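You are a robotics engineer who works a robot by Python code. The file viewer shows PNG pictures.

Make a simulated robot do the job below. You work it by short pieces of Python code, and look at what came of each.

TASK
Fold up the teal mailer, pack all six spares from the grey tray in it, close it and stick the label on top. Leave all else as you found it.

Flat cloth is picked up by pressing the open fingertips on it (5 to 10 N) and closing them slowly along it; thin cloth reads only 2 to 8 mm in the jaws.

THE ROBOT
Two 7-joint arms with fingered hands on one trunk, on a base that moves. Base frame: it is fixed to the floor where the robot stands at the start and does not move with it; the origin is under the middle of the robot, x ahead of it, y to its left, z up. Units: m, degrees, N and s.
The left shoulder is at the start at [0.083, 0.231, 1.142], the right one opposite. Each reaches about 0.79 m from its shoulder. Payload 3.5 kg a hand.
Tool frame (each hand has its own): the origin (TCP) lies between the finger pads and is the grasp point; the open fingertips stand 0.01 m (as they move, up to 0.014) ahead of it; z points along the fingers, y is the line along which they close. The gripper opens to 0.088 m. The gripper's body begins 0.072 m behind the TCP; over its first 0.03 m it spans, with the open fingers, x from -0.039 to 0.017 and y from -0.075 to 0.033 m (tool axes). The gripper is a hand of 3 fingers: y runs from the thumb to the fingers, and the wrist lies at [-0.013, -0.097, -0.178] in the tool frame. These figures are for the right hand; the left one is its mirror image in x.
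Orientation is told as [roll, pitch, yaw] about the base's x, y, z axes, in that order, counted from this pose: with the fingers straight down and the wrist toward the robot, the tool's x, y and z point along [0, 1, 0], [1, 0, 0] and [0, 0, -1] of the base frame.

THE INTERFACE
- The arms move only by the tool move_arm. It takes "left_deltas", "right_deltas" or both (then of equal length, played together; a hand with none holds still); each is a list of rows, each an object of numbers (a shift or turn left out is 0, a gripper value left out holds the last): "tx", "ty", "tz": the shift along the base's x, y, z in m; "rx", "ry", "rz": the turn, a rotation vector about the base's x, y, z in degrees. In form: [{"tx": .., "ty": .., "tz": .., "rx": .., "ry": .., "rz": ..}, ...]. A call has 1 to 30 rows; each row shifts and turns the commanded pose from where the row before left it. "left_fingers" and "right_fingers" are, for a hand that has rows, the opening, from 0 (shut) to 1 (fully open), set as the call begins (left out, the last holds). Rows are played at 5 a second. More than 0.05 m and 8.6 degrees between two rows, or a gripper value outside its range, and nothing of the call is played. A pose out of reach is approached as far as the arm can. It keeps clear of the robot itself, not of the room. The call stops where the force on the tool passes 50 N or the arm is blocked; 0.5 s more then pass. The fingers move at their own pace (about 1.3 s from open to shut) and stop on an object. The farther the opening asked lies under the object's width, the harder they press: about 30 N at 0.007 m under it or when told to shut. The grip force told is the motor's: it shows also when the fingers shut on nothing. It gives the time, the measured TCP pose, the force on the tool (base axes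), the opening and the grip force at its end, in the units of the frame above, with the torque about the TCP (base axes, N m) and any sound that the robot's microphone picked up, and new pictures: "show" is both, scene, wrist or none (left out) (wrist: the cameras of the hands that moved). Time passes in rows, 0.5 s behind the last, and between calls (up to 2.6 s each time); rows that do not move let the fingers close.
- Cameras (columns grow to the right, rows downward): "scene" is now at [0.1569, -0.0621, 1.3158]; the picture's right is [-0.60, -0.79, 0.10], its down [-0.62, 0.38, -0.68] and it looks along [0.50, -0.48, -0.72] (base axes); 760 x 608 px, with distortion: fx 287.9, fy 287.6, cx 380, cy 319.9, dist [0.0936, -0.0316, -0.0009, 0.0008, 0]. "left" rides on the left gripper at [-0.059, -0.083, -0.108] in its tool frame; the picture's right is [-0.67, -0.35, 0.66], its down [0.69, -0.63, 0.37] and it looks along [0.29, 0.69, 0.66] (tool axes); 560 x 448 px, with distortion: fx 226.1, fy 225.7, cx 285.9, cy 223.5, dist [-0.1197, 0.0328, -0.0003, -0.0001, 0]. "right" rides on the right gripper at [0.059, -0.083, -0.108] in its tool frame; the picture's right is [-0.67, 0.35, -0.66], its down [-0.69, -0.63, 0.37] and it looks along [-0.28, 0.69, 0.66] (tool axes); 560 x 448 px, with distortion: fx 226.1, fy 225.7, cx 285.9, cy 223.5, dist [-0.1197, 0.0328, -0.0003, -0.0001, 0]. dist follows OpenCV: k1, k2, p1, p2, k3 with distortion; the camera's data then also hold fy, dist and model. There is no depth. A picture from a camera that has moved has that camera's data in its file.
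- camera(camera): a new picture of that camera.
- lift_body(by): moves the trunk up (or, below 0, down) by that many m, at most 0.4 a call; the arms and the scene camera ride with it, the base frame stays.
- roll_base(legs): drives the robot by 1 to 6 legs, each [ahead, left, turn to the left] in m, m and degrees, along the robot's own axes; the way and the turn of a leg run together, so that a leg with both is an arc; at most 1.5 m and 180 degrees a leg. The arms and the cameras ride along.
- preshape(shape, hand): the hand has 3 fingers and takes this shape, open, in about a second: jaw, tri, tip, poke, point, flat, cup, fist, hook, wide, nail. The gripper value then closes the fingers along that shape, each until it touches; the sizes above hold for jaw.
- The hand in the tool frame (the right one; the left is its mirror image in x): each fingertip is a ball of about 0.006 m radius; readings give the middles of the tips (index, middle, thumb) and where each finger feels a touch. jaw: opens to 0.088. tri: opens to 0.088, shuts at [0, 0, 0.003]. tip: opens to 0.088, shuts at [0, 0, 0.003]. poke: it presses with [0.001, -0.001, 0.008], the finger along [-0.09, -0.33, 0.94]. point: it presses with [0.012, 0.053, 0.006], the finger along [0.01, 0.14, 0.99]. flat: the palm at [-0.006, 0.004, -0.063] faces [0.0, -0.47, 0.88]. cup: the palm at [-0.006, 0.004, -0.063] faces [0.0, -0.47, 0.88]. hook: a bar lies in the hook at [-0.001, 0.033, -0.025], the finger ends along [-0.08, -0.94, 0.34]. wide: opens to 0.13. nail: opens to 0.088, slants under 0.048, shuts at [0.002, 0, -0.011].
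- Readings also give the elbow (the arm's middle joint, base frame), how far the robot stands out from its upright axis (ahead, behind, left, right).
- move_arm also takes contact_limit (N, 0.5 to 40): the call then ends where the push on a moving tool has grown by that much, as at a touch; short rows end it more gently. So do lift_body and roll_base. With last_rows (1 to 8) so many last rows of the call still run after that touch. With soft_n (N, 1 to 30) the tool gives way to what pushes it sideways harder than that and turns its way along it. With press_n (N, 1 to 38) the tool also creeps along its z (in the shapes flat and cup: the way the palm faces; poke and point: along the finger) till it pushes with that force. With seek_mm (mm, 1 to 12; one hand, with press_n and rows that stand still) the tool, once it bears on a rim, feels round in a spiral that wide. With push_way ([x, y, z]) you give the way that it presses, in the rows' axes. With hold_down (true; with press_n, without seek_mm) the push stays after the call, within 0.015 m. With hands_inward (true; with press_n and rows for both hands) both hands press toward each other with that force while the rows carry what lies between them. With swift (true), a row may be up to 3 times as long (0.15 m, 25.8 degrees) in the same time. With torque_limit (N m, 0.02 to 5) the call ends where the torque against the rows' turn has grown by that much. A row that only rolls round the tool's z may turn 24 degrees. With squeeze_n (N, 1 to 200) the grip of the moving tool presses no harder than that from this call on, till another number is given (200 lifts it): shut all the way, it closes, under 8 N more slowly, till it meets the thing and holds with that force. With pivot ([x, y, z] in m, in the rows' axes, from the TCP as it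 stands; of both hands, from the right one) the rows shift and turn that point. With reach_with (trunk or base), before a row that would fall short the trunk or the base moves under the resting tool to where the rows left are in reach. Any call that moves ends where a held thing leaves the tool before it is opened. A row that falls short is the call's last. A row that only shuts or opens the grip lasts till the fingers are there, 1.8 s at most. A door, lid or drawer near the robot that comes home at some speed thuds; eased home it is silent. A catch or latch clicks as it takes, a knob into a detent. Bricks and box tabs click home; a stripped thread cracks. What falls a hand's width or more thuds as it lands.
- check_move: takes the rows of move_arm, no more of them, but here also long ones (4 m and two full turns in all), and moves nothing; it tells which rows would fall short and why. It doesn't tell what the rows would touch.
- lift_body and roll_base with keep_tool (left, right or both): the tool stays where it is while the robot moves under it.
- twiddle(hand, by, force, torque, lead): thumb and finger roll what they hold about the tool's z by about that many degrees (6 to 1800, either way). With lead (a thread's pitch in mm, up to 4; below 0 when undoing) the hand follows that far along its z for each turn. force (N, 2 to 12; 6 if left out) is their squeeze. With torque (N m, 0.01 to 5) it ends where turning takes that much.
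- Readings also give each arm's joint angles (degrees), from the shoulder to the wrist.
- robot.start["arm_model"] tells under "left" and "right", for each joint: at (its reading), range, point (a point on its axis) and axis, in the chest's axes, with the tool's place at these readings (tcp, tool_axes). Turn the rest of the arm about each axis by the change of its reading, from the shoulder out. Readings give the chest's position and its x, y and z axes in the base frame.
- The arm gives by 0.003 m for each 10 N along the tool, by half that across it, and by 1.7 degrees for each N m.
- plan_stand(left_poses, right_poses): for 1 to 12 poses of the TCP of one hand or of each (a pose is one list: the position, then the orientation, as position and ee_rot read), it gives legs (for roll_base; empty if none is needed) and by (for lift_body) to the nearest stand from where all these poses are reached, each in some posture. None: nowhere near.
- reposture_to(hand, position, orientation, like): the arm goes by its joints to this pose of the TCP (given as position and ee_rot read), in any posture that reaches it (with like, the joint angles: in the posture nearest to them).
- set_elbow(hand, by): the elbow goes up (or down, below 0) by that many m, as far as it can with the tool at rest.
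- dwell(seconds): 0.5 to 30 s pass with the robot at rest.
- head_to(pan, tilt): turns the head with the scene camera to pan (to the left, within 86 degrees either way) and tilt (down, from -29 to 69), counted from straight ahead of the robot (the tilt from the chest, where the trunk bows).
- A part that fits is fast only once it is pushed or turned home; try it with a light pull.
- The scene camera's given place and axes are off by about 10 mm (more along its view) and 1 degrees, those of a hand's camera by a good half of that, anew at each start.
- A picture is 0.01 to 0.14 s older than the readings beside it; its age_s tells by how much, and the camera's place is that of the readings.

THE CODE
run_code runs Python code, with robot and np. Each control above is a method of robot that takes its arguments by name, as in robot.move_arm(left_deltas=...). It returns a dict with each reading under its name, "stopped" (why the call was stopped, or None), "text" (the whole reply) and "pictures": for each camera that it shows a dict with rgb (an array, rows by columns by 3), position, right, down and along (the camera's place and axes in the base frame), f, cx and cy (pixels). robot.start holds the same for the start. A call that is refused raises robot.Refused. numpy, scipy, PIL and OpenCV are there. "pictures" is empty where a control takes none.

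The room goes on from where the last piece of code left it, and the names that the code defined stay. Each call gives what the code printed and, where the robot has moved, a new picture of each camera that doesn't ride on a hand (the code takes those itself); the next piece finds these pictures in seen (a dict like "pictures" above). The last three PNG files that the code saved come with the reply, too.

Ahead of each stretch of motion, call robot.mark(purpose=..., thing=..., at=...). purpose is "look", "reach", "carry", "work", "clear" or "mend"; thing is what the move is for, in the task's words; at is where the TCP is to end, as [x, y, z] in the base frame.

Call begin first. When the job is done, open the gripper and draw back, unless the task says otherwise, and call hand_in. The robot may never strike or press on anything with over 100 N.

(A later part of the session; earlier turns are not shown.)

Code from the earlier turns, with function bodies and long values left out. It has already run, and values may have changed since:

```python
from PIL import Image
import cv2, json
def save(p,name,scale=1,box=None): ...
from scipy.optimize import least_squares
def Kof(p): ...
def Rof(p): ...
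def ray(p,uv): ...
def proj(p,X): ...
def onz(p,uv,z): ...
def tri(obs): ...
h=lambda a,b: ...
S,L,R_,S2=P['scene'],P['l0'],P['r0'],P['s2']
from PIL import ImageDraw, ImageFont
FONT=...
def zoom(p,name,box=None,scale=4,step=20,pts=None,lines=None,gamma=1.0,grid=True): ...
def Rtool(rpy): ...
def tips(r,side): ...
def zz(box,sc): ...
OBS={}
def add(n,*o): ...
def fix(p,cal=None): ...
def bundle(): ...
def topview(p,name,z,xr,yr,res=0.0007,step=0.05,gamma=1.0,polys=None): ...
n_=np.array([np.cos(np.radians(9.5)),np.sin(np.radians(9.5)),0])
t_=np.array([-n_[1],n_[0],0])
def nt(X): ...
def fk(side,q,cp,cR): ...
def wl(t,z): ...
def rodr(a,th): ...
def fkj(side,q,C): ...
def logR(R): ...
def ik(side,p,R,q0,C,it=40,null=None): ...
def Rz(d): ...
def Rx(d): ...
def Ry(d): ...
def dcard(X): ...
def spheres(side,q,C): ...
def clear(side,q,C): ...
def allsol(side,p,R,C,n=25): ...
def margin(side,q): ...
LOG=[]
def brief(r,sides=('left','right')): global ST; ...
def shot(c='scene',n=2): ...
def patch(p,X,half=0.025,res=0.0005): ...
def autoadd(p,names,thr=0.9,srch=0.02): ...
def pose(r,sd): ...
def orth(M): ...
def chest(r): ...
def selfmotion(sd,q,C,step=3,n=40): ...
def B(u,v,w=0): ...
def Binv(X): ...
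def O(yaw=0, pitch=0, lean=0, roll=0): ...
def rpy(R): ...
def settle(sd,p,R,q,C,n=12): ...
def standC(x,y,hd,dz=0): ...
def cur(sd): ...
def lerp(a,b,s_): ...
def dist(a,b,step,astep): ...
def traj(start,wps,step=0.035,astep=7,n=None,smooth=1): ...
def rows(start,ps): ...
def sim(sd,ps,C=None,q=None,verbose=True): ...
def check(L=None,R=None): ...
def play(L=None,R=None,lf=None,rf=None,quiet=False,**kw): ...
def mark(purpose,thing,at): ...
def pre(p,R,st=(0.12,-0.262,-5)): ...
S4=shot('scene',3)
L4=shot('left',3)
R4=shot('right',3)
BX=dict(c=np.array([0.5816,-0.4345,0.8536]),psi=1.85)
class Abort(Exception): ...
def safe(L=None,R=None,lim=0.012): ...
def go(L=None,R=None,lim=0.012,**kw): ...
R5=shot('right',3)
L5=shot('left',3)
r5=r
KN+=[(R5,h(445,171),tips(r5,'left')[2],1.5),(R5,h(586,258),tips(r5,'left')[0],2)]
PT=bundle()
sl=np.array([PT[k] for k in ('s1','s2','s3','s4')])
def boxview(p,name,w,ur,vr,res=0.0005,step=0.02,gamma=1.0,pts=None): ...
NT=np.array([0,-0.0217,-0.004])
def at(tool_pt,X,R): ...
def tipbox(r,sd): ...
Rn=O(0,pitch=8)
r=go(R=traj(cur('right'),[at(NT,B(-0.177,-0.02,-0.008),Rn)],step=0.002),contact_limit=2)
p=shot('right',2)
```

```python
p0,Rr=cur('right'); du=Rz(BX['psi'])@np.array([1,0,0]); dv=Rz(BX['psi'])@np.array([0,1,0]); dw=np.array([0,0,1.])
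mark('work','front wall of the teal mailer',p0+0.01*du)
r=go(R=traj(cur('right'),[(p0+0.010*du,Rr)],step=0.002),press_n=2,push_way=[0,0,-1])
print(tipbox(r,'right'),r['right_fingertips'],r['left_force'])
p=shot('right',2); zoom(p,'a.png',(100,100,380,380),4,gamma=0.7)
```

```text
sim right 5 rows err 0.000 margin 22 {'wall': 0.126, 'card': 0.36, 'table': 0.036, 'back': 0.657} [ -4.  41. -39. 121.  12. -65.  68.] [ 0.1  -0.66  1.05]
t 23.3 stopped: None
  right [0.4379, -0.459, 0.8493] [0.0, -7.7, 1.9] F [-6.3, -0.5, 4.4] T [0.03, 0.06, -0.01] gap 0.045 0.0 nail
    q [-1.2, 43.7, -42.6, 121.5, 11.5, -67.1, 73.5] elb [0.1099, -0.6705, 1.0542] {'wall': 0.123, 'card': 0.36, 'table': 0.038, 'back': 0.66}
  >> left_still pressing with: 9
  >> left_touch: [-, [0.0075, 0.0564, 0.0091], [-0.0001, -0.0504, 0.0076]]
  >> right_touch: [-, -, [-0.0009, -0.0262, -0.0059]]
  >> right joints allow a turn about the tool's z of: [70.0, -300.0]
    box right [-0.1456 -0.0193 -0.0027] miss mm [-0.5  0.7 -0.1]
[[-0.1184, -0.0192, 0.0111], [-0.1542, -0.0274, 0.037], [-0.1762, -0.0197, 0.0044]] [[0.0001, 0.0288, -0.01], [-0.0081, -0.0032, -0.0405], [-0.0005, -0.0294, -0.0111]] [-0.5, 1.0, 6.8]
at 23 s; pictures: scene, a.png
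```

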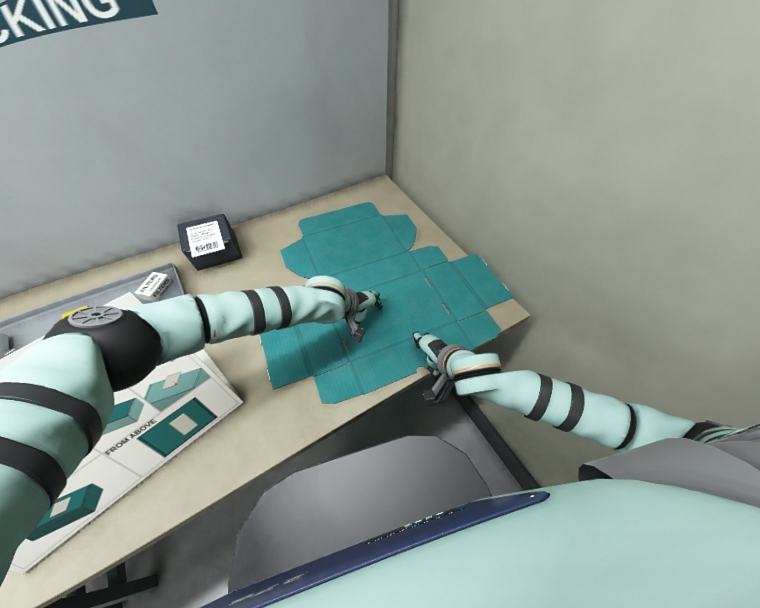

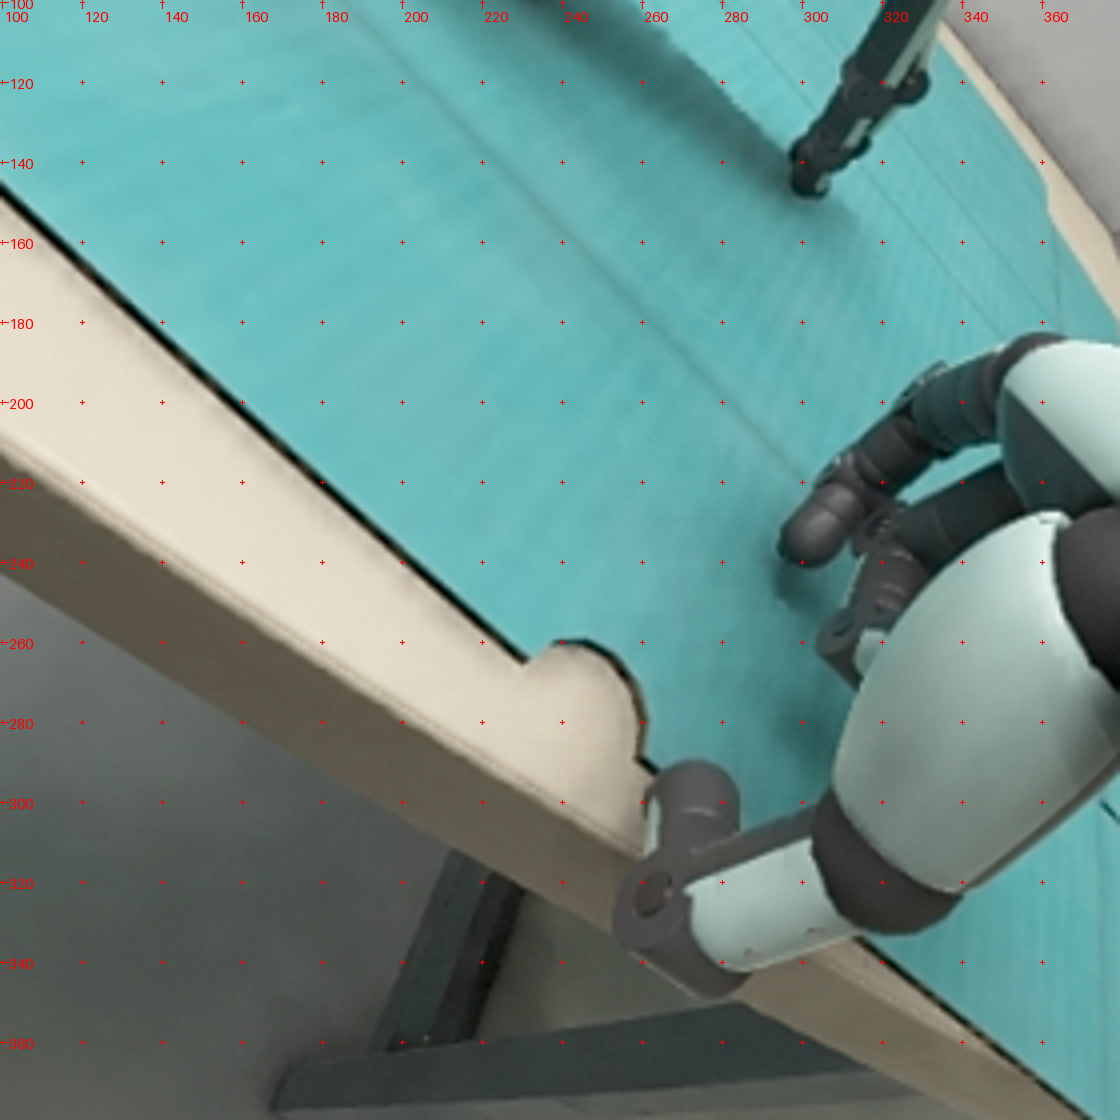

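```python
def tool_onx(p,r,sd,uv,x):
    pf=fix(p); P0,Rt=pose(r,sd); o=(pf['position']-P0)@Rt; d=ray(pf,uv)@Rt; return o+d*(x-o[0])/d[0]
z6=zz((230,190),6)
for nm,uv,x in (('joint',z6(195,797),0.0075),('tip end',z6(262,597),0),('tip centre',z6(268,660),0),('idx tip',z6(425,270),0),('idx joint',z6(487,160),0.006)): print(nm,tool_onx(R5,r5,'right',uv,x))
p=shot('right',6); r6=ST; R6=p
boxview(p,'a.png',0,(-0.22,-0.05),(-0.1,0.16),res=0.00025,step=0.01)
zoom(p,'b.png',(240,275,310,355),14,gamma=0.5,grid=False)
zoom(R5,'c.png',(240,275,310,355),14,gamma=0.5,grid=False)
```

```text
joint [ 0.0075 -0.0461 -0.0187]
tip end [ 0.     -0.017  -0.0012]
tip centre [ 0.     -0.0259 -0.0076]
idx tip [ 0.      0.0336 -0.0038]
idx joint [ 0.006   0.0414 -0.0171]
at 23 s; pictures: a.png, b.png, c.png
```

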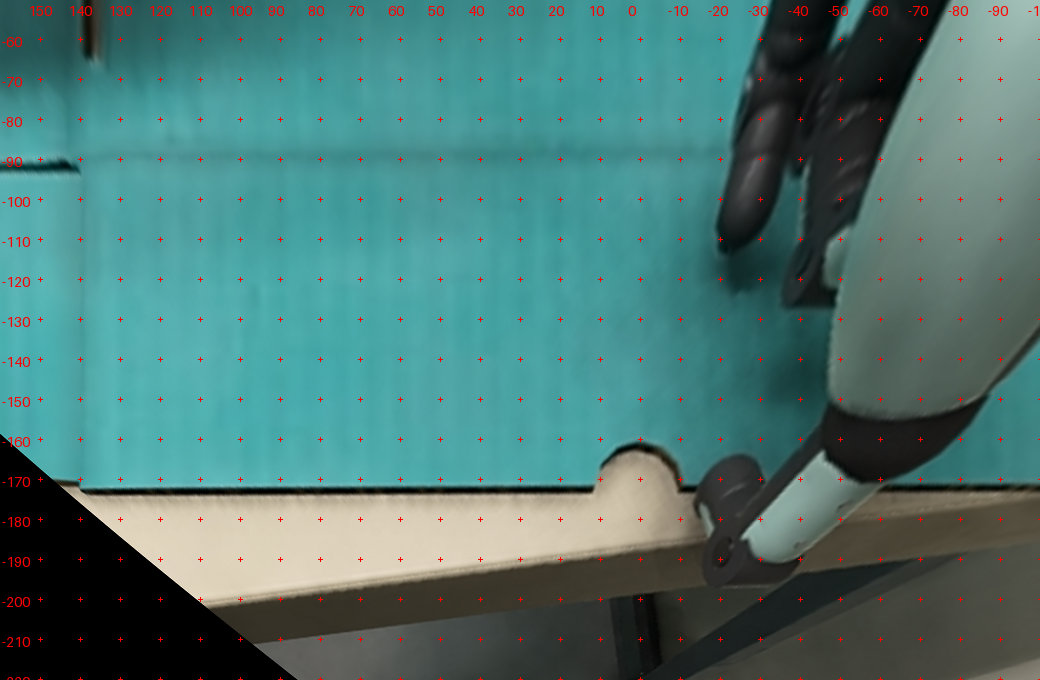

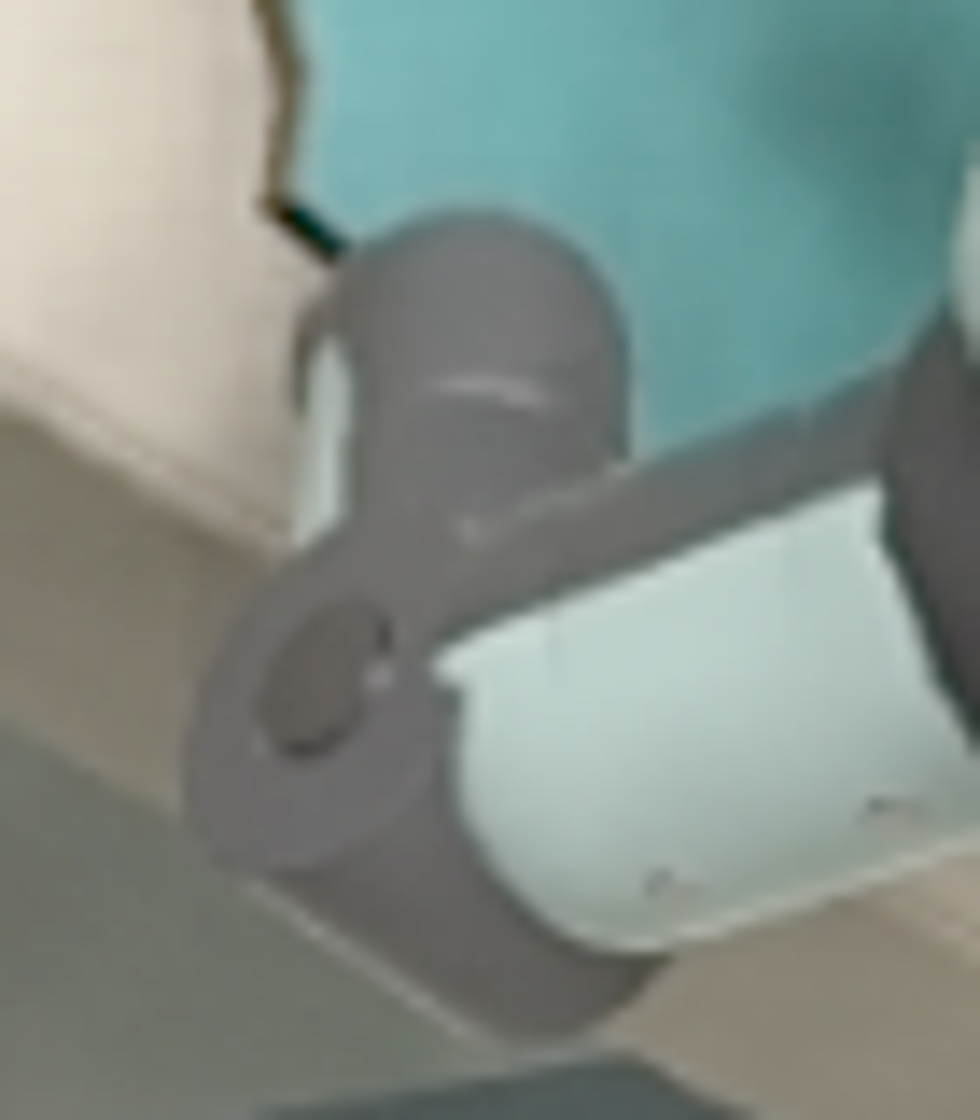

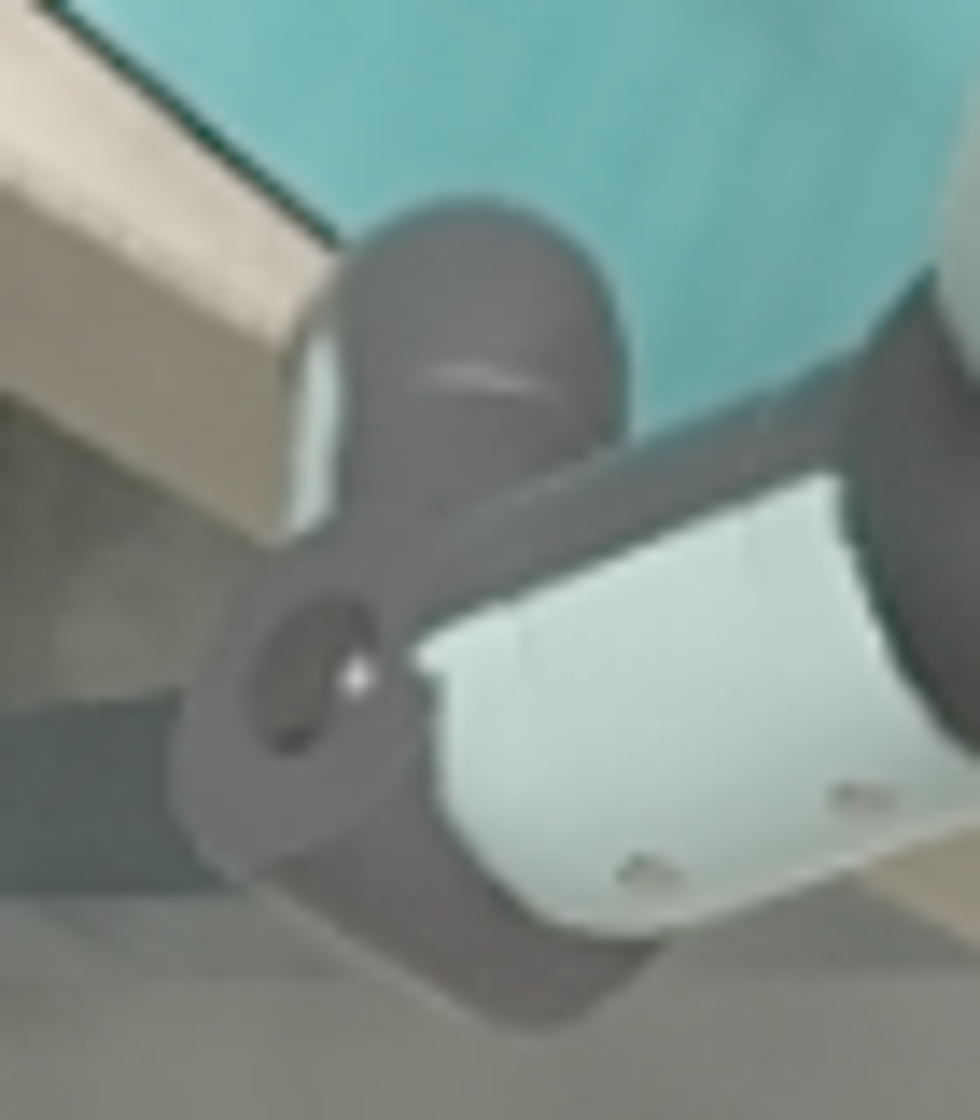

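```python
NT=np.array([-0.001,-0.0272,-0.004])
p0,Rr=cur('right'); X0=p0+Rr@NT
T=[at(NT,X0+du*(0.001+0.003*k/5)-dw*0.0004,O(0,pitch=8+20*k/5)) for k in range(1,6)]
mark('work','front wall of the teal mailer',T[-1][0])
r=go(R=T,lim=-0.02,press_n=2,push_way=[0,0,-1])
print(tipbox(r,'right'),r['right_fingertips'],r['left_force'])
p=shot('right',2); zoom(p,'a.png',(60,100,380,400),4,gamma=0.7)
```

```text
sim right 5 rows err 0.000 margin 24 {'wall': 0.132, 'card': 0.36, 'table': 0.032, 'back': 0.661} [-16.  34. -35. 117. -28. -40.  75.] [ 0.03 -0.62  1.03]
t 24.8 stopped: None
  right [0.4385, -0.4588, 0.8597] [0.0, -27.9, 2.4] F [-7.0, 0.2, 8.5] T [-0.05, 0.44, -0.02] gap 0.0445 0.0 nail
    q [-13.2, 39.1, -39.3, 118.3, -29.5, -44.5, 82.9] elb [0.0458, -0.6422, 1.0427] {'wall': 0.158, 'card': 0.366, 'table': 0.036, 'back': 0.685}
  >> left_still pressing with: 9
  >> left_touch: [-, [0.0078, 0.0536, 0.0092], [0.0001, -0.0496, 0.0066]]
  >> right_touch: [-, -, [-0.0018, -0.0366, -0.0074]]
  >> right joints allow a turn about the tool's z of: [60.0, -140.0]
    box right [-0.145  -0.0191  0.0077] miss mm [-1.8  0.1  1.2]
[[-0.1242, -0.0189, 0.03], [-0.1667, -0.0273, 0.042], [-0.1757, -0.0194, 0.0052]] [[0.0001, 0.0288, -0.01], [-0.0081, -0.0032, -0.0405], [-0.0001, -0.0283, -0.0122]] [2.2, 0.3, 9.7]
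at 25 s; pictures: scene, a.png
```

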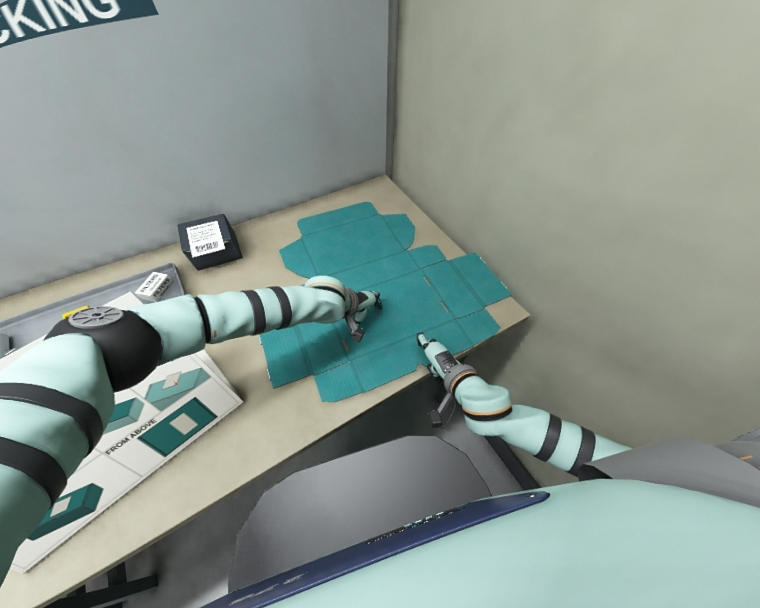

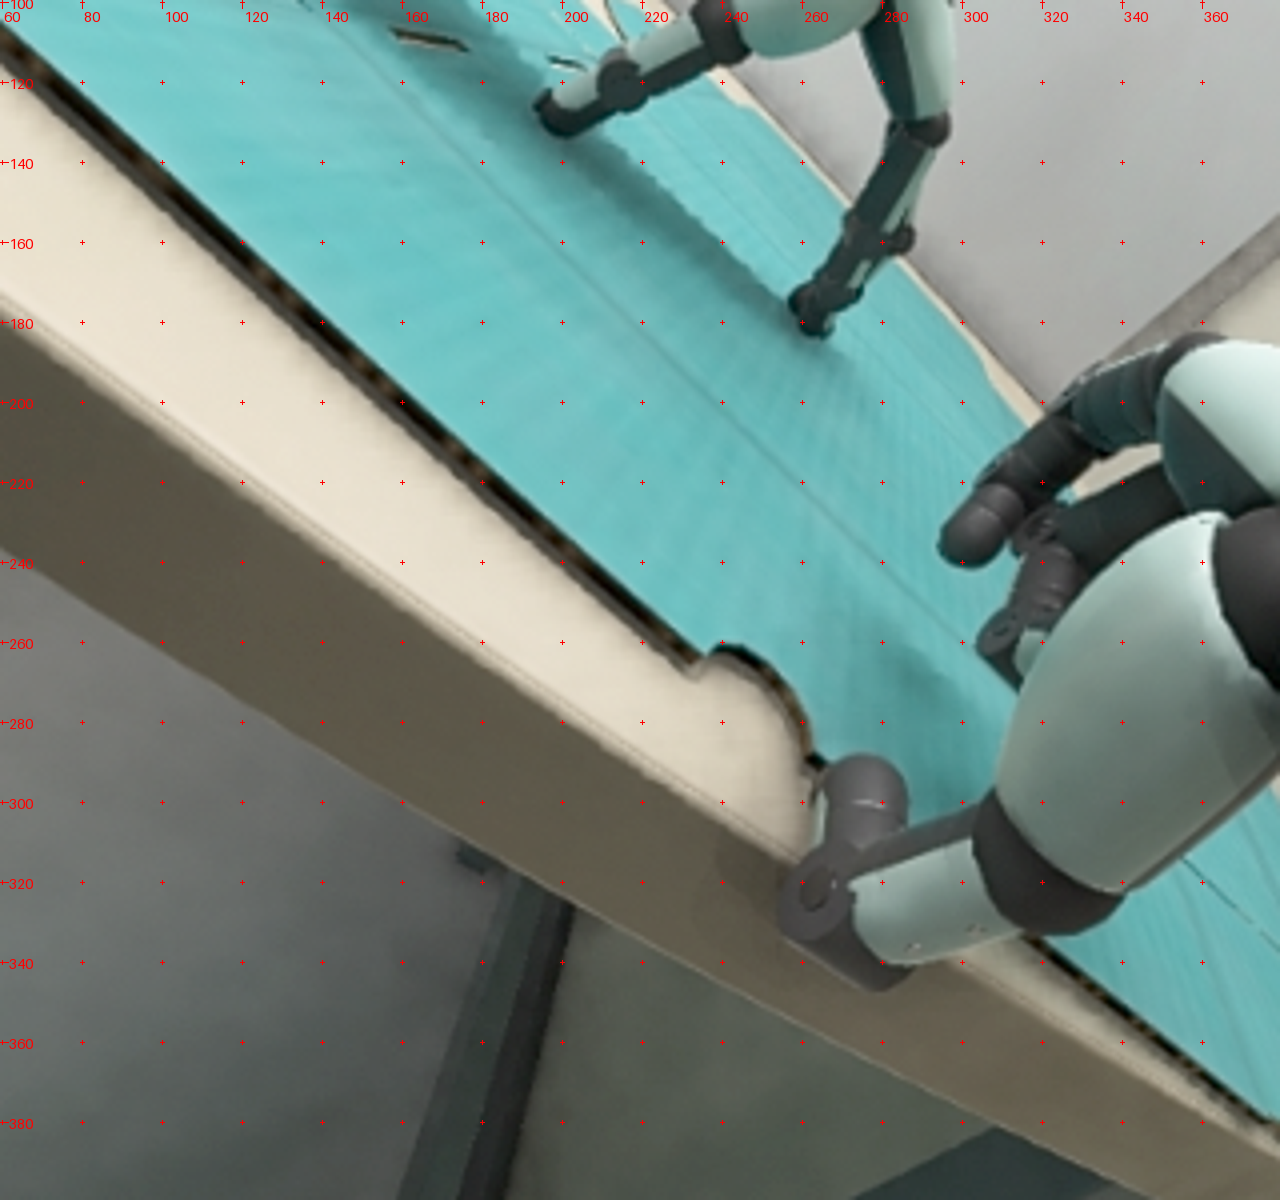

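```python
HU,HV,HE,HW=0.0925,0.1425,0.1397,0.0825
ANG=dict(F=0,K=0,eFL=0,eFR=0,eKL=0,eKR=0,sL=0,sR=0,iL=0,iR=0,lid=0,wL=0,wR=0,tk=0)
def Tm(R=np.eye(3),t=(0,0,0)):
    M=np.eye(4); M[:3,:3]=R; M[:3,3]=t; return M
def frames(A,bx):
    T0=Tm(Rz(bx['psi']),bx['c']); F={'base':T0}
    # each panel: local x away from its hinge, y along it, z to the inside; folds about -y
    def ch(par,t,yaw,a): return F[par]@Tm(Rz(yaw)@Ry(-a),t)
    F['F']=ch('base',(-HU,0,0),180,A['F']); F['K']=ch('base',(HU,0,0),0,A['K'])
    F['eFL']=ch('F',(0,-HE,0),-90,A['eFL']); F['eFR']=ch('F',(0,HE,0),90,A['eFR'])
    F['eKL']=ch('K',(0,HE,0),90,A['eKL']); F['eKR']=ch('K',(0,-HE,0),-90,A['eKR'])
    for k,sg in (('L',1),('R',-1)):
        F['s'+k]=ch('base',(0,sg*HV,0),90*sg,A['s'+k]); F['t'+k]=ch('s'+k,(HW,0,0),0,A['i'+k]/2); F['i'+k]=ch('t'+k,(0.007,0,0),0,A['i'+k]/2)
    F['lid']=ch('K',(HW,0,0),0,A['lid']); F['tk']=ch('lid',(0.181,0,0),0,A['tk'])
    F['wL']=ch('lid',(0,0.132,0),90,A['wL']); F['wR']=ch('lid',(0,-0.132,0),-90,A['wR'])
    return F
ear=np.array([(0,.003),(.0885,.003),(.0885,.064),(.064,.076),(0,.0795)])
wing=np.array([(0,.002),(.02,.008),(.04,.025),(.06,.054),(.074,.080),(.074,.146),(0,.174)])
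fl=np.array([1,-1])
POLY={'base':[(-HU,-HV),(-HU,HV),(HU,HV),(HU,-HV)],'F':[(0,-HE),(.0815,-HE),(.0815,-.0105),(.071,0),(.0815,.0105),(.0815,HE),(0,HE)],'K':[(0,-HE),(HW,-HE),(HW,HE),(0,HE)],
'eFL':ear,'eFR':ear*fl,'eKL':ear*fl,'eKR':ear,'lid':[(0,-.132),(.181,-.132),(.181,.132),(0,.132)],'tk':[(0,-.128),(.062,-.127),(.077,-.112),(.077,.112),(.062,.127),(0,.128)],'wL':wing*fl,'wR':wing}
for k in 'LR':
    POLY['s'+k]=[(0,-.0915),(HW,-.0915),(HW,.0915),(0,.0915)]; POLY['t'+k]=[(0,-.088),(.007,-.088),(.007,.088),(0,.088)]; POLY['i'+k]=[(0,-.088),(.082,-.0853),(.082,.0853),(0,.088)]
def mp(name,xy,A=None,bx=None,F=None):
    F=F or frames(A or ANG,bx or BX); xy=np.atleast_2d(xy); X=np.c_[xy,np.zeros(len(xy))] if xy.shape[1]==2 else xy
    return X@F[name][:3,:3].T+F[name][:3,3]
def wire(A=None,bx=None,only=None):
    F=frames(A or ANG,bx or BX); out=[]
    ps=[(k,np.array(v)) for k,v in POLY.items()]+[('base',np.array([(a-.018,b-.003),(a+.018,b-.003),(a+.018,b+.003),(a-.018,b+.003)])) for a in (-.0488,.0488) for b in (-.1365,.1365)]
    for k,v in ps:
        if only and k not in only: continue
        v=np.vstack([v,v[:1]]); pts=np.vstack([np.linspace(v[i],v[i+1],12) for i in range(len(v)-1)]); out.append(mp(k,pts,F=F))
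    return out
def overlay(p,name,box=None,scale=3,step=20,gamma=1.0,only=None,pts=None):
    pf=fix(p); zoom(p,name,box,scale,step,lines=[proj(pf,w) for w in wire(only=only)],gamma=gamma,pts=None if pts is None else proj(pf,pts))
def fitbox(obs,free,pose_free=True):
    # obs: (picture, panel, (x,y), pixel)
    x0=[ANG[k] for k in free]+([BX['c'][0]*100,BX['c'][1]*100,BX['psi']] if pose_free else [])
    def un(x):
        A=dict(ANG); A.update(zip(free,x)); bx=dict(BX)
        if pose_free: bx=dict(c=np.array([x[-3]/100,x[-2]/100,BX['c'][2]]),psi=x[-1])
        return A,bx
    PF=[fix(o[0]) for o in obs]
    def f(x):
        A,bx=un(x); F=frames(A,bx)
        return np.nan_to_num(np.concatenate([proj(pf,mp(o[1],o[2],F=F))[0]-o[3] for pf,o in zip(PF,obs)]),nan=100)
    o=least_squares(f,x0,loss='soft_l1'); A,bx=un(o.x); ANG.update({k:round(float(v),1) for k,v in A.items()}); BX.update(bx)
    print({k:ANG[k] for k in free},BX,'res',np.linalg.norm(f(o.x).reshape(-1,2),axis=1).round(1))
def edgefit(pics,free=(),panels=None,pose_free=True,reach=4):
    # silhouette fit: teal against not teal along the model's outer edges
    pass
BX0=dict(BX); PTB={k:Binv(v) for k,v in PT.items()}
def track(p,names=('A','B','E','F','G','H','s1','s2','s3','s4','P','M'),srch=0.016,thr=0.93):
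    pf=fix(p); obs=[]
    for n in names:
        X=B(*PTB[n][:2],0); big=patch(pf,X,0.02+srch)
        if big is None: continue
        best=None
        for q,uv in OBS[n]:
            qf=fix(q); t=patch(qf,onz(qf,uv,0.852),0.02)
            if t is None: continue
            m=cv2.matchTemplate(big,t,cv2.TM_CCOEFF_NORMED); _,mx,_,loc=cv2.minMaxLoc(m)
            if best is None or mx>best[0]: best=(mx,X+np.array([loc[1]*0.0005-srch,loc[0]*0.0005-srch,0]))
        if best and best[0]>thr: obs.append((p,'base',PTB[n][:2],proj(pf,best[1])[0]))
    return obs
S7=shot('scene',3); L7=shot('left',2)
fitbox(track(S7),[])
overlay(S7,'a.png',(240,190,540,420),4); overlay(L7,'b.png',None,2,50)
print(tipbox(ST,'right'))
```

```text
{} {'c': array([ 0.5885, -0.4343,  0.852 ]), 'psi': np.float64(2.558214088927992)} res [0.7 0.4 0.4 0.4 0.4 0.6 0.  0.9 1.1]
[[-0.1302, -0.0178, 0.03], [-0.1728, -0.0258, 0.042], [-0.1817, -0.0178, 0.0052]]
at 25 s; pictures: a.png, b.png
```

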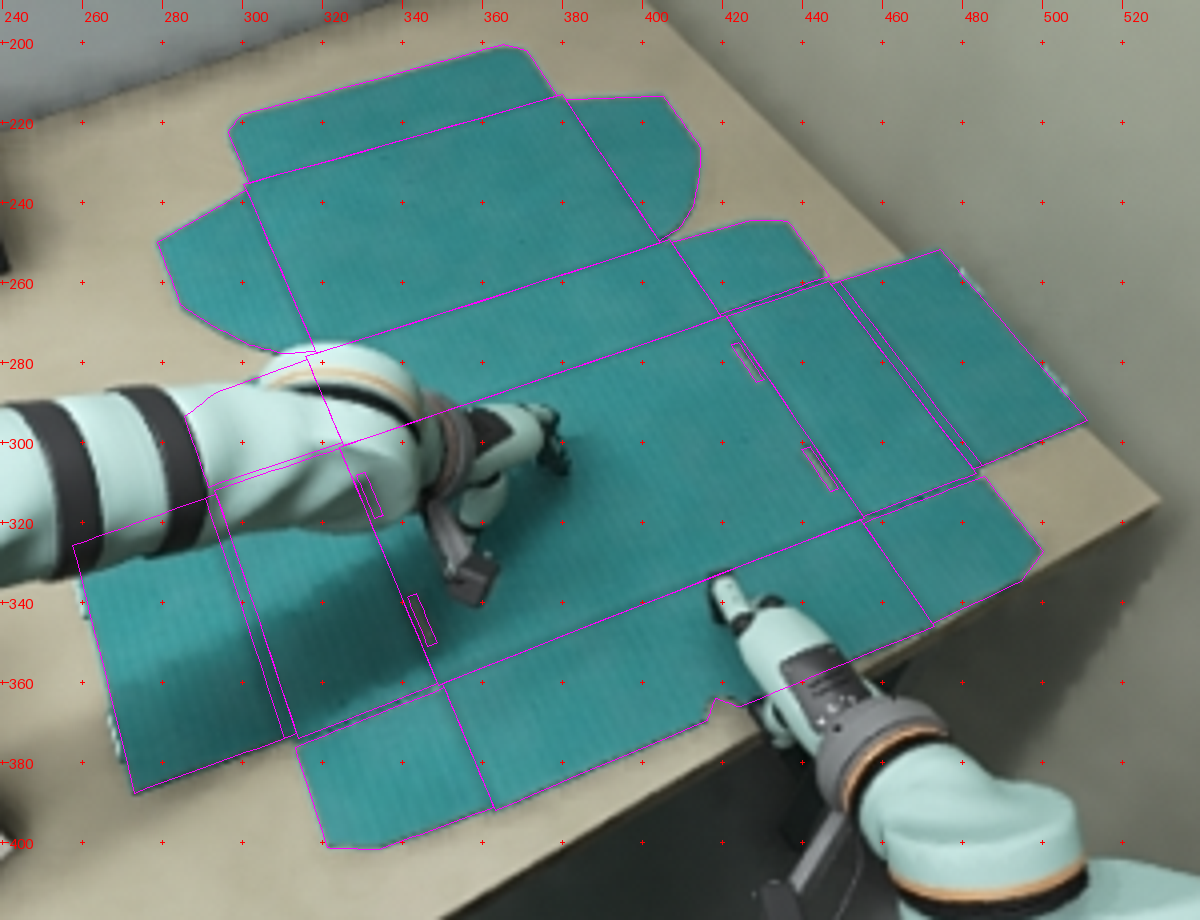

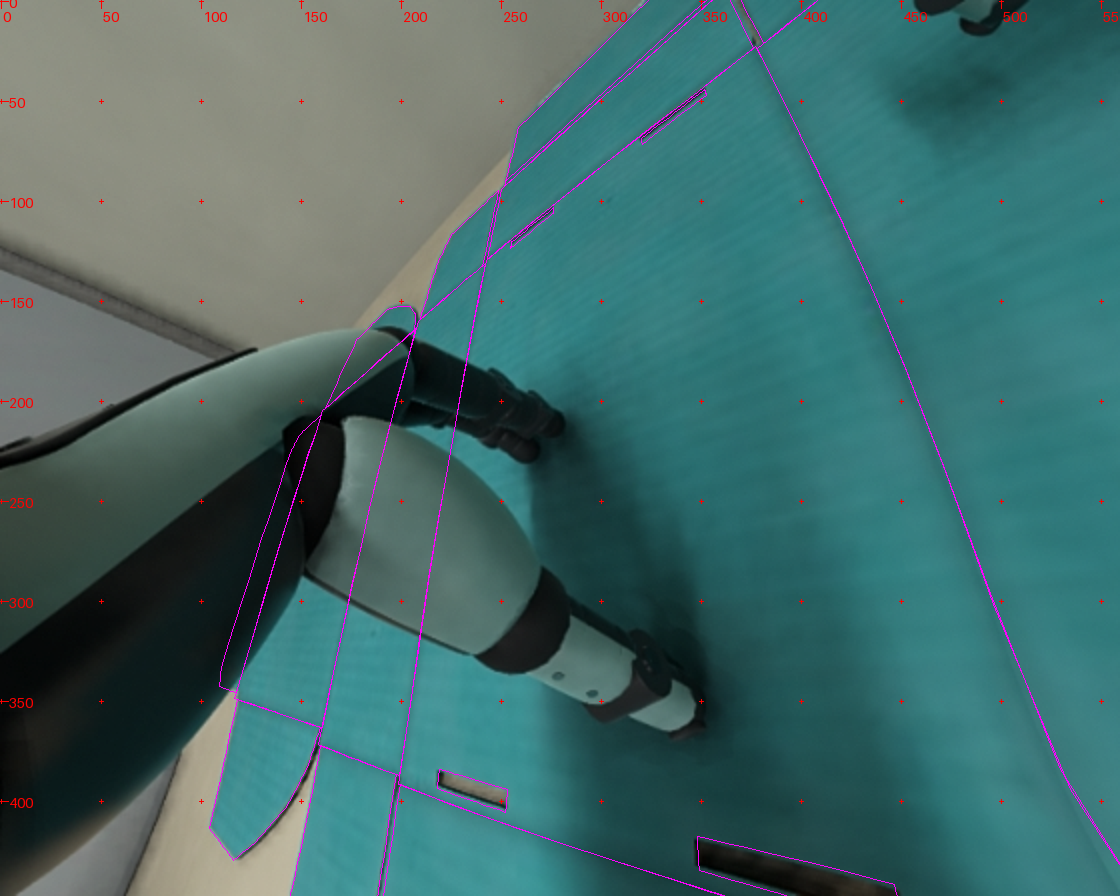

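```python
def hingeF(rho,th,v): return B(-HU-rho*np.cos(np.radians(th)),v,-0.001+rho*np.sin(np.radians(th)))
TH=np.array([-0.0003,-0.029,-0.0115])
Rr=cur('right')[1]
T=[at(TH,hingeF(rho,th,-0.018),Rr) for rho,th in ((0.0888,6.5),(0.0884,10),(0.088,15),(0.0875,21),(0.0865,27),(0.0845,33),(0.081,39),(0.077,45))]
mark('work','front wall of the teal mailer',T[-1][0])
r=go(R=T,lim=-0.02)
print(tipbox(r,'right'),r['left_force'])
p=shot('right',2); zoom(p,'a.png',None,2,50)
```

```text
sim right 8 rows err 0.000 margin 20 {'wall': 0.161, 'card': 0.362, 'table': 0.038, 'back': 0.648} [-10.  36. -33. 123. -11. -50.  67.] [ 0.07 -0.64  1.03]
t 27.7 stopped: None
  right [0.4758, -0.4575, 0.9068] [0.0, -28.6, 1.8] F [0.3, 0.6, 0.0] T [0.0, -0.01, -0.01] gap 0.0444 0.2 nail
    q [-6.2, 40.7, -38.4, 123.4, -15.8, -53.1, 78.3] elb [0.0881, -0.6553, 1.0441] {'wall': 0.14, 'card': 0.359, 'table': 0.077, 'back': 0.649}
  >> left_still pressing with: 9
  >> left_touch: [-, [0.0083, 0.0518, 0.0106], -]
  >> right joints allow a turn about the tool's z of: [60.0, -140.0]
    box right [-0.1136 -0.0182  0.0548] miss mm [ 2.3 -0.3 -2.1]
[[-0.0931, -0.0183, 0.0774], [-0.1359, -0.026, 0.0888], [-0.1444, -0.0176, 0.0508]] [0.6, 0.4, 8.1]
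at 28 s; pictures: scene, a.png
```

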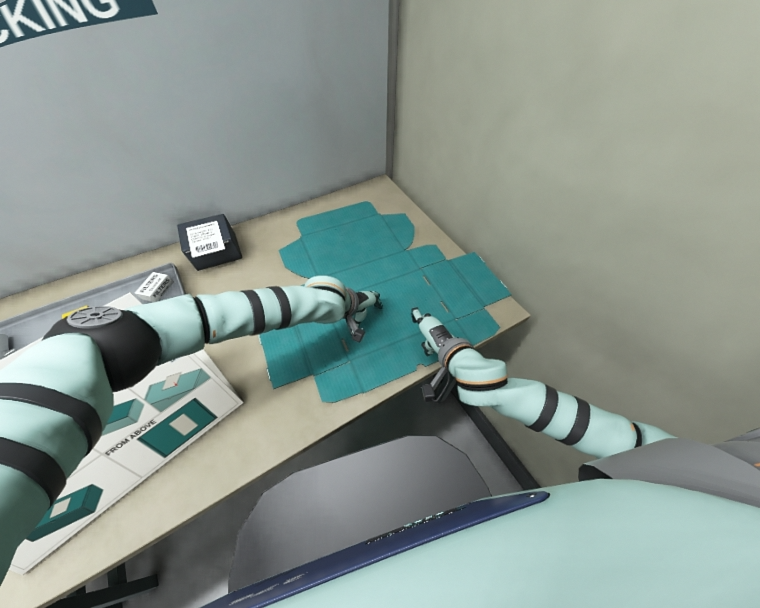

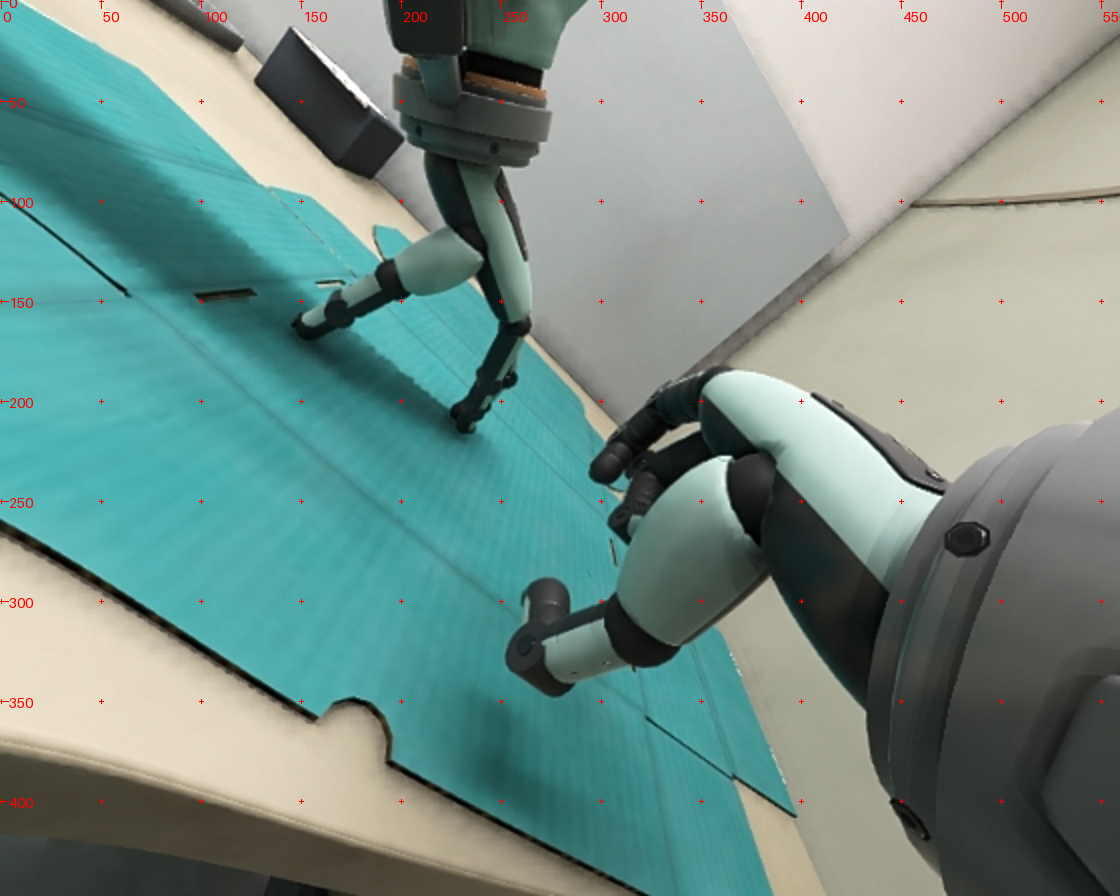

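```python
for r_ in LOG[-7:]: print(r_['clock'],r_['left_position'],r_['left_ee_rot'],r_['left_force'],r_['left_fingertips'][1])
p0,Rr=cur('left')
mark('mend','teal mailer',p0)
r=robot.move_arm(left_deltas=rows((p0,Rr),[(p0,Rr@Rx(-1.2))])+[{'tz':0}]*2,press_n=10,hold_down=True); brief(r,['left']); print(tipbox(r,'left'))
```

```text
17.7 [0.5795, -0.3711, 0.8686] [0.0, 0.1, -58.1] [0.4, -0.1, 0.1] [0.0093, 0.0496, 0.003]
18.6 [0.5799, -0.3708, 0.8606] [0.2, -0.7, -58.0] [-1.7, 1.5, 9.8] [0.0093, 0.0485, 0.0034]
20.1 [0.5796, -0.3706, 0.8611] [0.3, -0.8, -58.1] [-3.1, 1.8, 9.7] [0.0093, 0.0485, 0.0034]
21.8 [0.5796, -0.3704, 0.8611] [0.3, -0.8, -58.1] [-4.1, 3.5, 9.4] [0.0088, 0.0496, 0.0031]
23.3 [0.5786, -0.3718, 0.862] [0.4, -0.8, -57.9] [-0.5, 1.0, 6.8] [0.0118, 0.0529, 0.0032]
24.8 [0.5806, -0.3711, 0.861] [0.4, -0.9, -57.8] [2.2, 0.3, 9.7] [0.0094, 0.0504, 0.0029]
27.7 [0.5808, -0.371, 0.8623] [0.3, -0.9, -58.1] [0.6, 0.4, 8.1] [0.0096, 0.0488, 0.004]
t 28.4 stopped: None
  left [0.5804, -0.3704, 0.8605] [-0.1, -1.8, -57.9] F [0.2, -0.5, 8.6] T [-0.2, -0.21, 0.04] gap 0.0878 0.0 jaw
    q [68.5, 13.9, -92.8, 67.2, 58.6, -33.2, 45.2] elb [0.4497, -0.0392, 1.1701] {'wall': 0.382, 'card': 0.111, 'table': 0.053, 'back': 0.487}
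  >> left_mean force: [0.17, 0.06, 8.62]
  >> left_still pressing with: 10
  >> left_touch: [-, [0.0091, 0.0514, 0.0097], [0.0006, -0.0512, 0.0062]]
  >> right_mean force: [-0.14, -0.18, 0.25]
  >> left joints allow a turn about the tool's z of: [0.0, -80.0]
[[0.0145, 0.0195, 0.0083], [0.0261, 0.0257, 0.0075], [-0.031, 0.1088, 0.0056]]
at 28 s; pictures: scene
```

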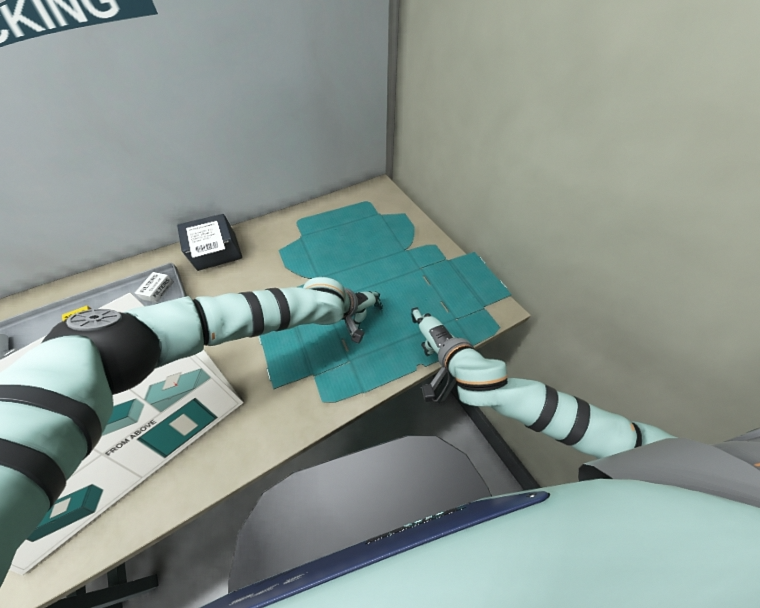

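```python
x,y,hd=ST['robot x, y, heading']
cg=0.3875*n_-0.485*t_; dps=9.5-BX['psi']
rb=np.array([x,y,0]); c0=BX['c']*[1,1,0]; rn=cg+Rz(dps)@(rb-c0); leg=Rz(-(hd+dps/2))@(rn-rb)
print(rn,nt(rn),leg,dps)
Lp0=cur('left'); 
mark('carry','teal mailer',cg+Rz(dps)@(Lp0[0]-c0))
r=robot.roll_base(legs=[[round(leg[0],4),round(leg[1],4),round(dps,1)]]); brief(r); print(r['robot x, y, heading'])
Lp1=cur('left'); dR=Lp1[1]@Lp0[1].T; dyaw=np.degrees(logR(dR))[2]
BX['c']=np.r_[(Lp1[0]+Rz(dyaw)@(BX['c']-Lp0[0]))[:2],0.852]; BX['psi']+=dyaw; print(BX)
S8=shot('scene',3); overlay(S8,'a.png',(220,180,560,430),4)
```

```text
[-0.0219 -0.2758  0.    ] [-0.067 -0.268  0.   ] [-0.1454 -0.042   0.    ] 6.941785911072008
t 30.4 stopped: None
  left [0.4456, -0.3534, 0.862] [-0.1, -1.9, -51.2] F [-4.0, -1.5, 9.4] T [-0.26, -0.26, -0.1] gap 0.0819 0.1 jaw
    q [68.3, 14.0, -92.8, 67.5, 58.2, -33.1, 45.3] elb [0.279, -0.035, 1.1688] {'wall': 0.422, 'card': 0.219, 'table': 0.053, 'back': 0.623}
  right [0.3555, -0.4509, 0.9063] [0.0, -28.8, 8.8] F [-0.5, 0.4, 0.2] T [0.0, 0.04, 0.0] gap 0.0444 0.0 nail
    q [-6.2, 40.7, -38.4, 123.4, -15.8, -53.1, 78.3] elb [-0.0087, -0.6959, 1.0444] {'wall': 0.117, 'card': 0.416, 'table': 0.123, 'back': 0.767}
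  >> left_touch: [-, [0.0084, 0.0504, 0.0101], [-0.0007, -0.0503, 0.0079]]
[-0.0275, -0.2726, 1.8]
{'c': array([ 0.4611, -0.4159,  0.852 ]), 'psi': np.float64(9.25821238737165)}
at 31 s; pictures: scene, a.png
```

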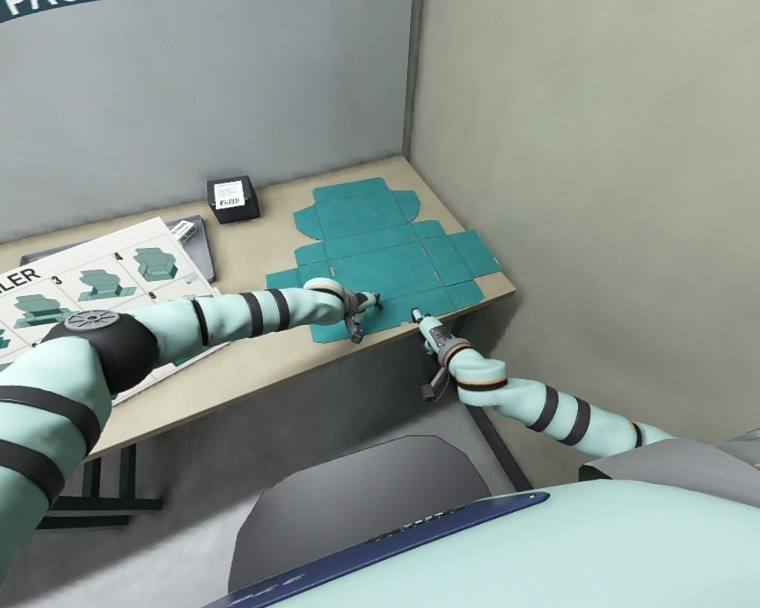

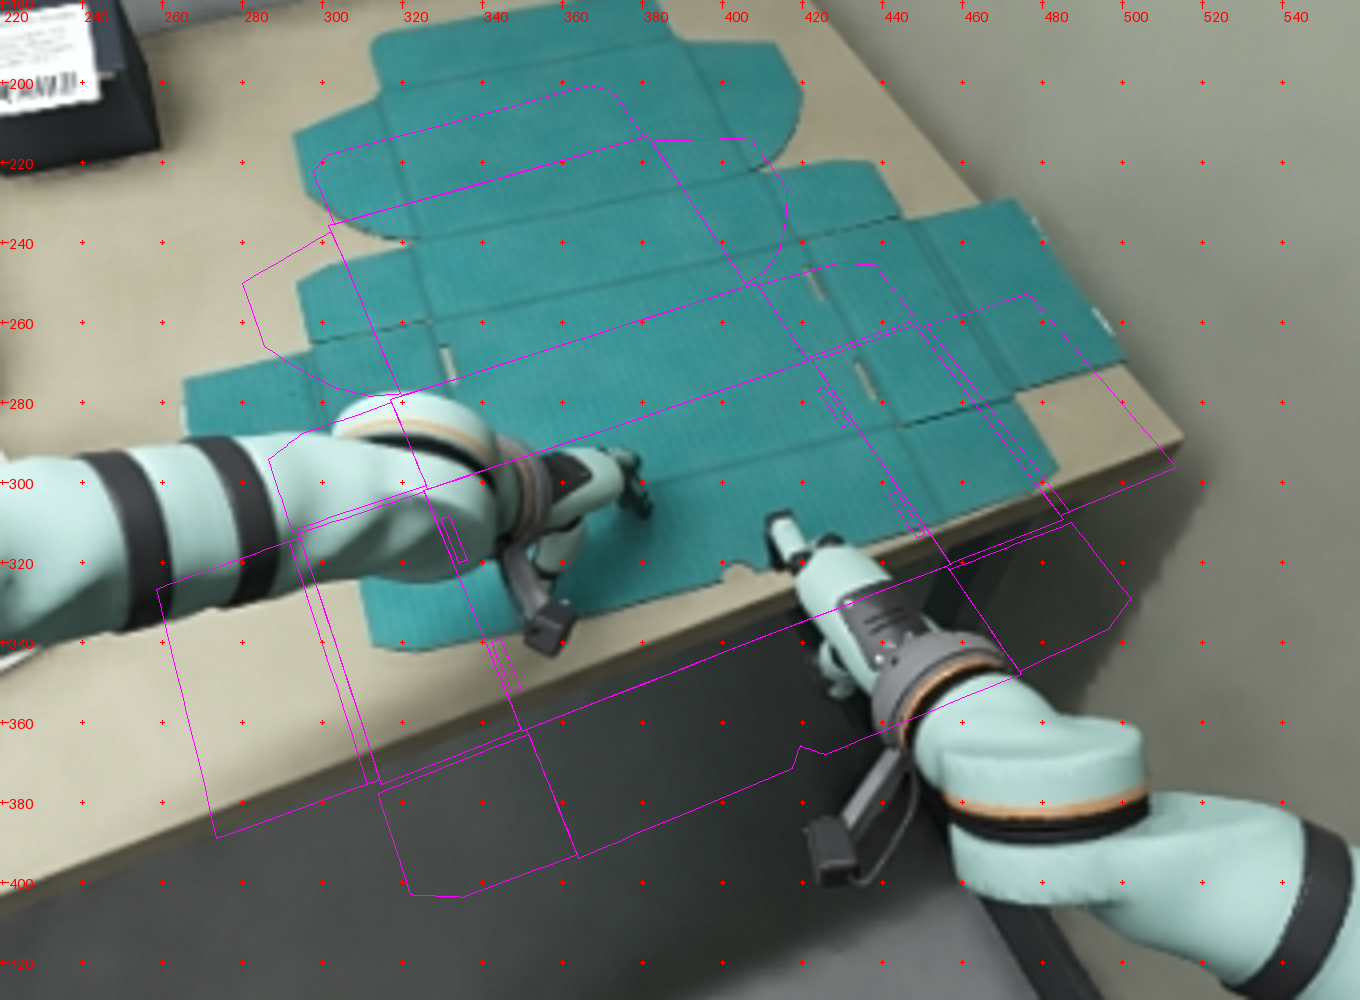

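```python
BX=dict(c=np.array([0.5885,-0.4343,0.852]),psi=2.56)
fitbox(track(S8,names=('B','E','F','G','H','s1','s3','s4','P','M'),srch=0.02),[])
overlay(S8,'a.png',(220,150,560,400),4)
print(tipbox(ST,'left'),ST['left_fingertips'],tipbox(ST,'right'))
r=robot.dwell(seconds=1); brief(r)
L8=shot('left',2); overlay(L8,'b.png',None,2,50)
R8=shot('right',2); overlay(R8,'c.png',None,2,50)
```

```text
{} {'c': array([ 0.5899, -0.434 ,  0.852 ]), 'psi': np.float64(2.678791761559558)} res [0.5 0.5 0.7 0.2 0.4 0.4 0.3 0.3 0.7]
[[-0.1156, 0.0452, 0.0099], [-0.1057, 0.0528, 0.0078], [-0.171, 0.1274, 0.0075]] [[-0.0048, 0.0486, 0.0017], [0.0077, 0.0482, 0.0038], [-0.001, -0.0505, 0.0008]] [[-0.2147, -0.0036, 0.0769], [-0.2563, -0.0163, 0.0882], [-0.2655, -0.009, 0.0502]]
t 32.0 stopped: None
  left [0.4469, -0.3528, 0.8613] [-0.1, -1.6, -51.2] F [0.3, 0.5, 2.6] T [0.12, 0.08, -0.04] gap 0.0793 0.0 jaw
    q [68.6, 14.0, -92.8, 67.7, 58.7, -33.5, 45.2] elb [0.2793, -0.0363, 1.1715] {'wall': 0.42, 'card': 0.219, 'table': 0.054, 'back': 0.622}
  right [0.3555, -0.451, 0.906] [0.1, -28.7, 8.8] F [-0.9, 0.3, -0.3] T [0.0, 0.02, 0.0] gap 0.0444 0.1 nail
    q [-6.3, 40.7, -38.4, 123.5, -15.8, -53.2, 78.3] elb [-0.0087, -0.6959, 1.0444] {'wall': 0.115, 'card': 0.416, 'table': 0.122, 'back': 0.766}
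  >> left_mean force: [-0.33, 0.81, 3.1]
  >> left_touch: [-, -, [-0.0023, -0.0508, 0.0073]]
  >> right_mean force: [-0.13, 0.13, -0.05]
at 33 s; pictures: scene, a.png, b.png, c.png
```

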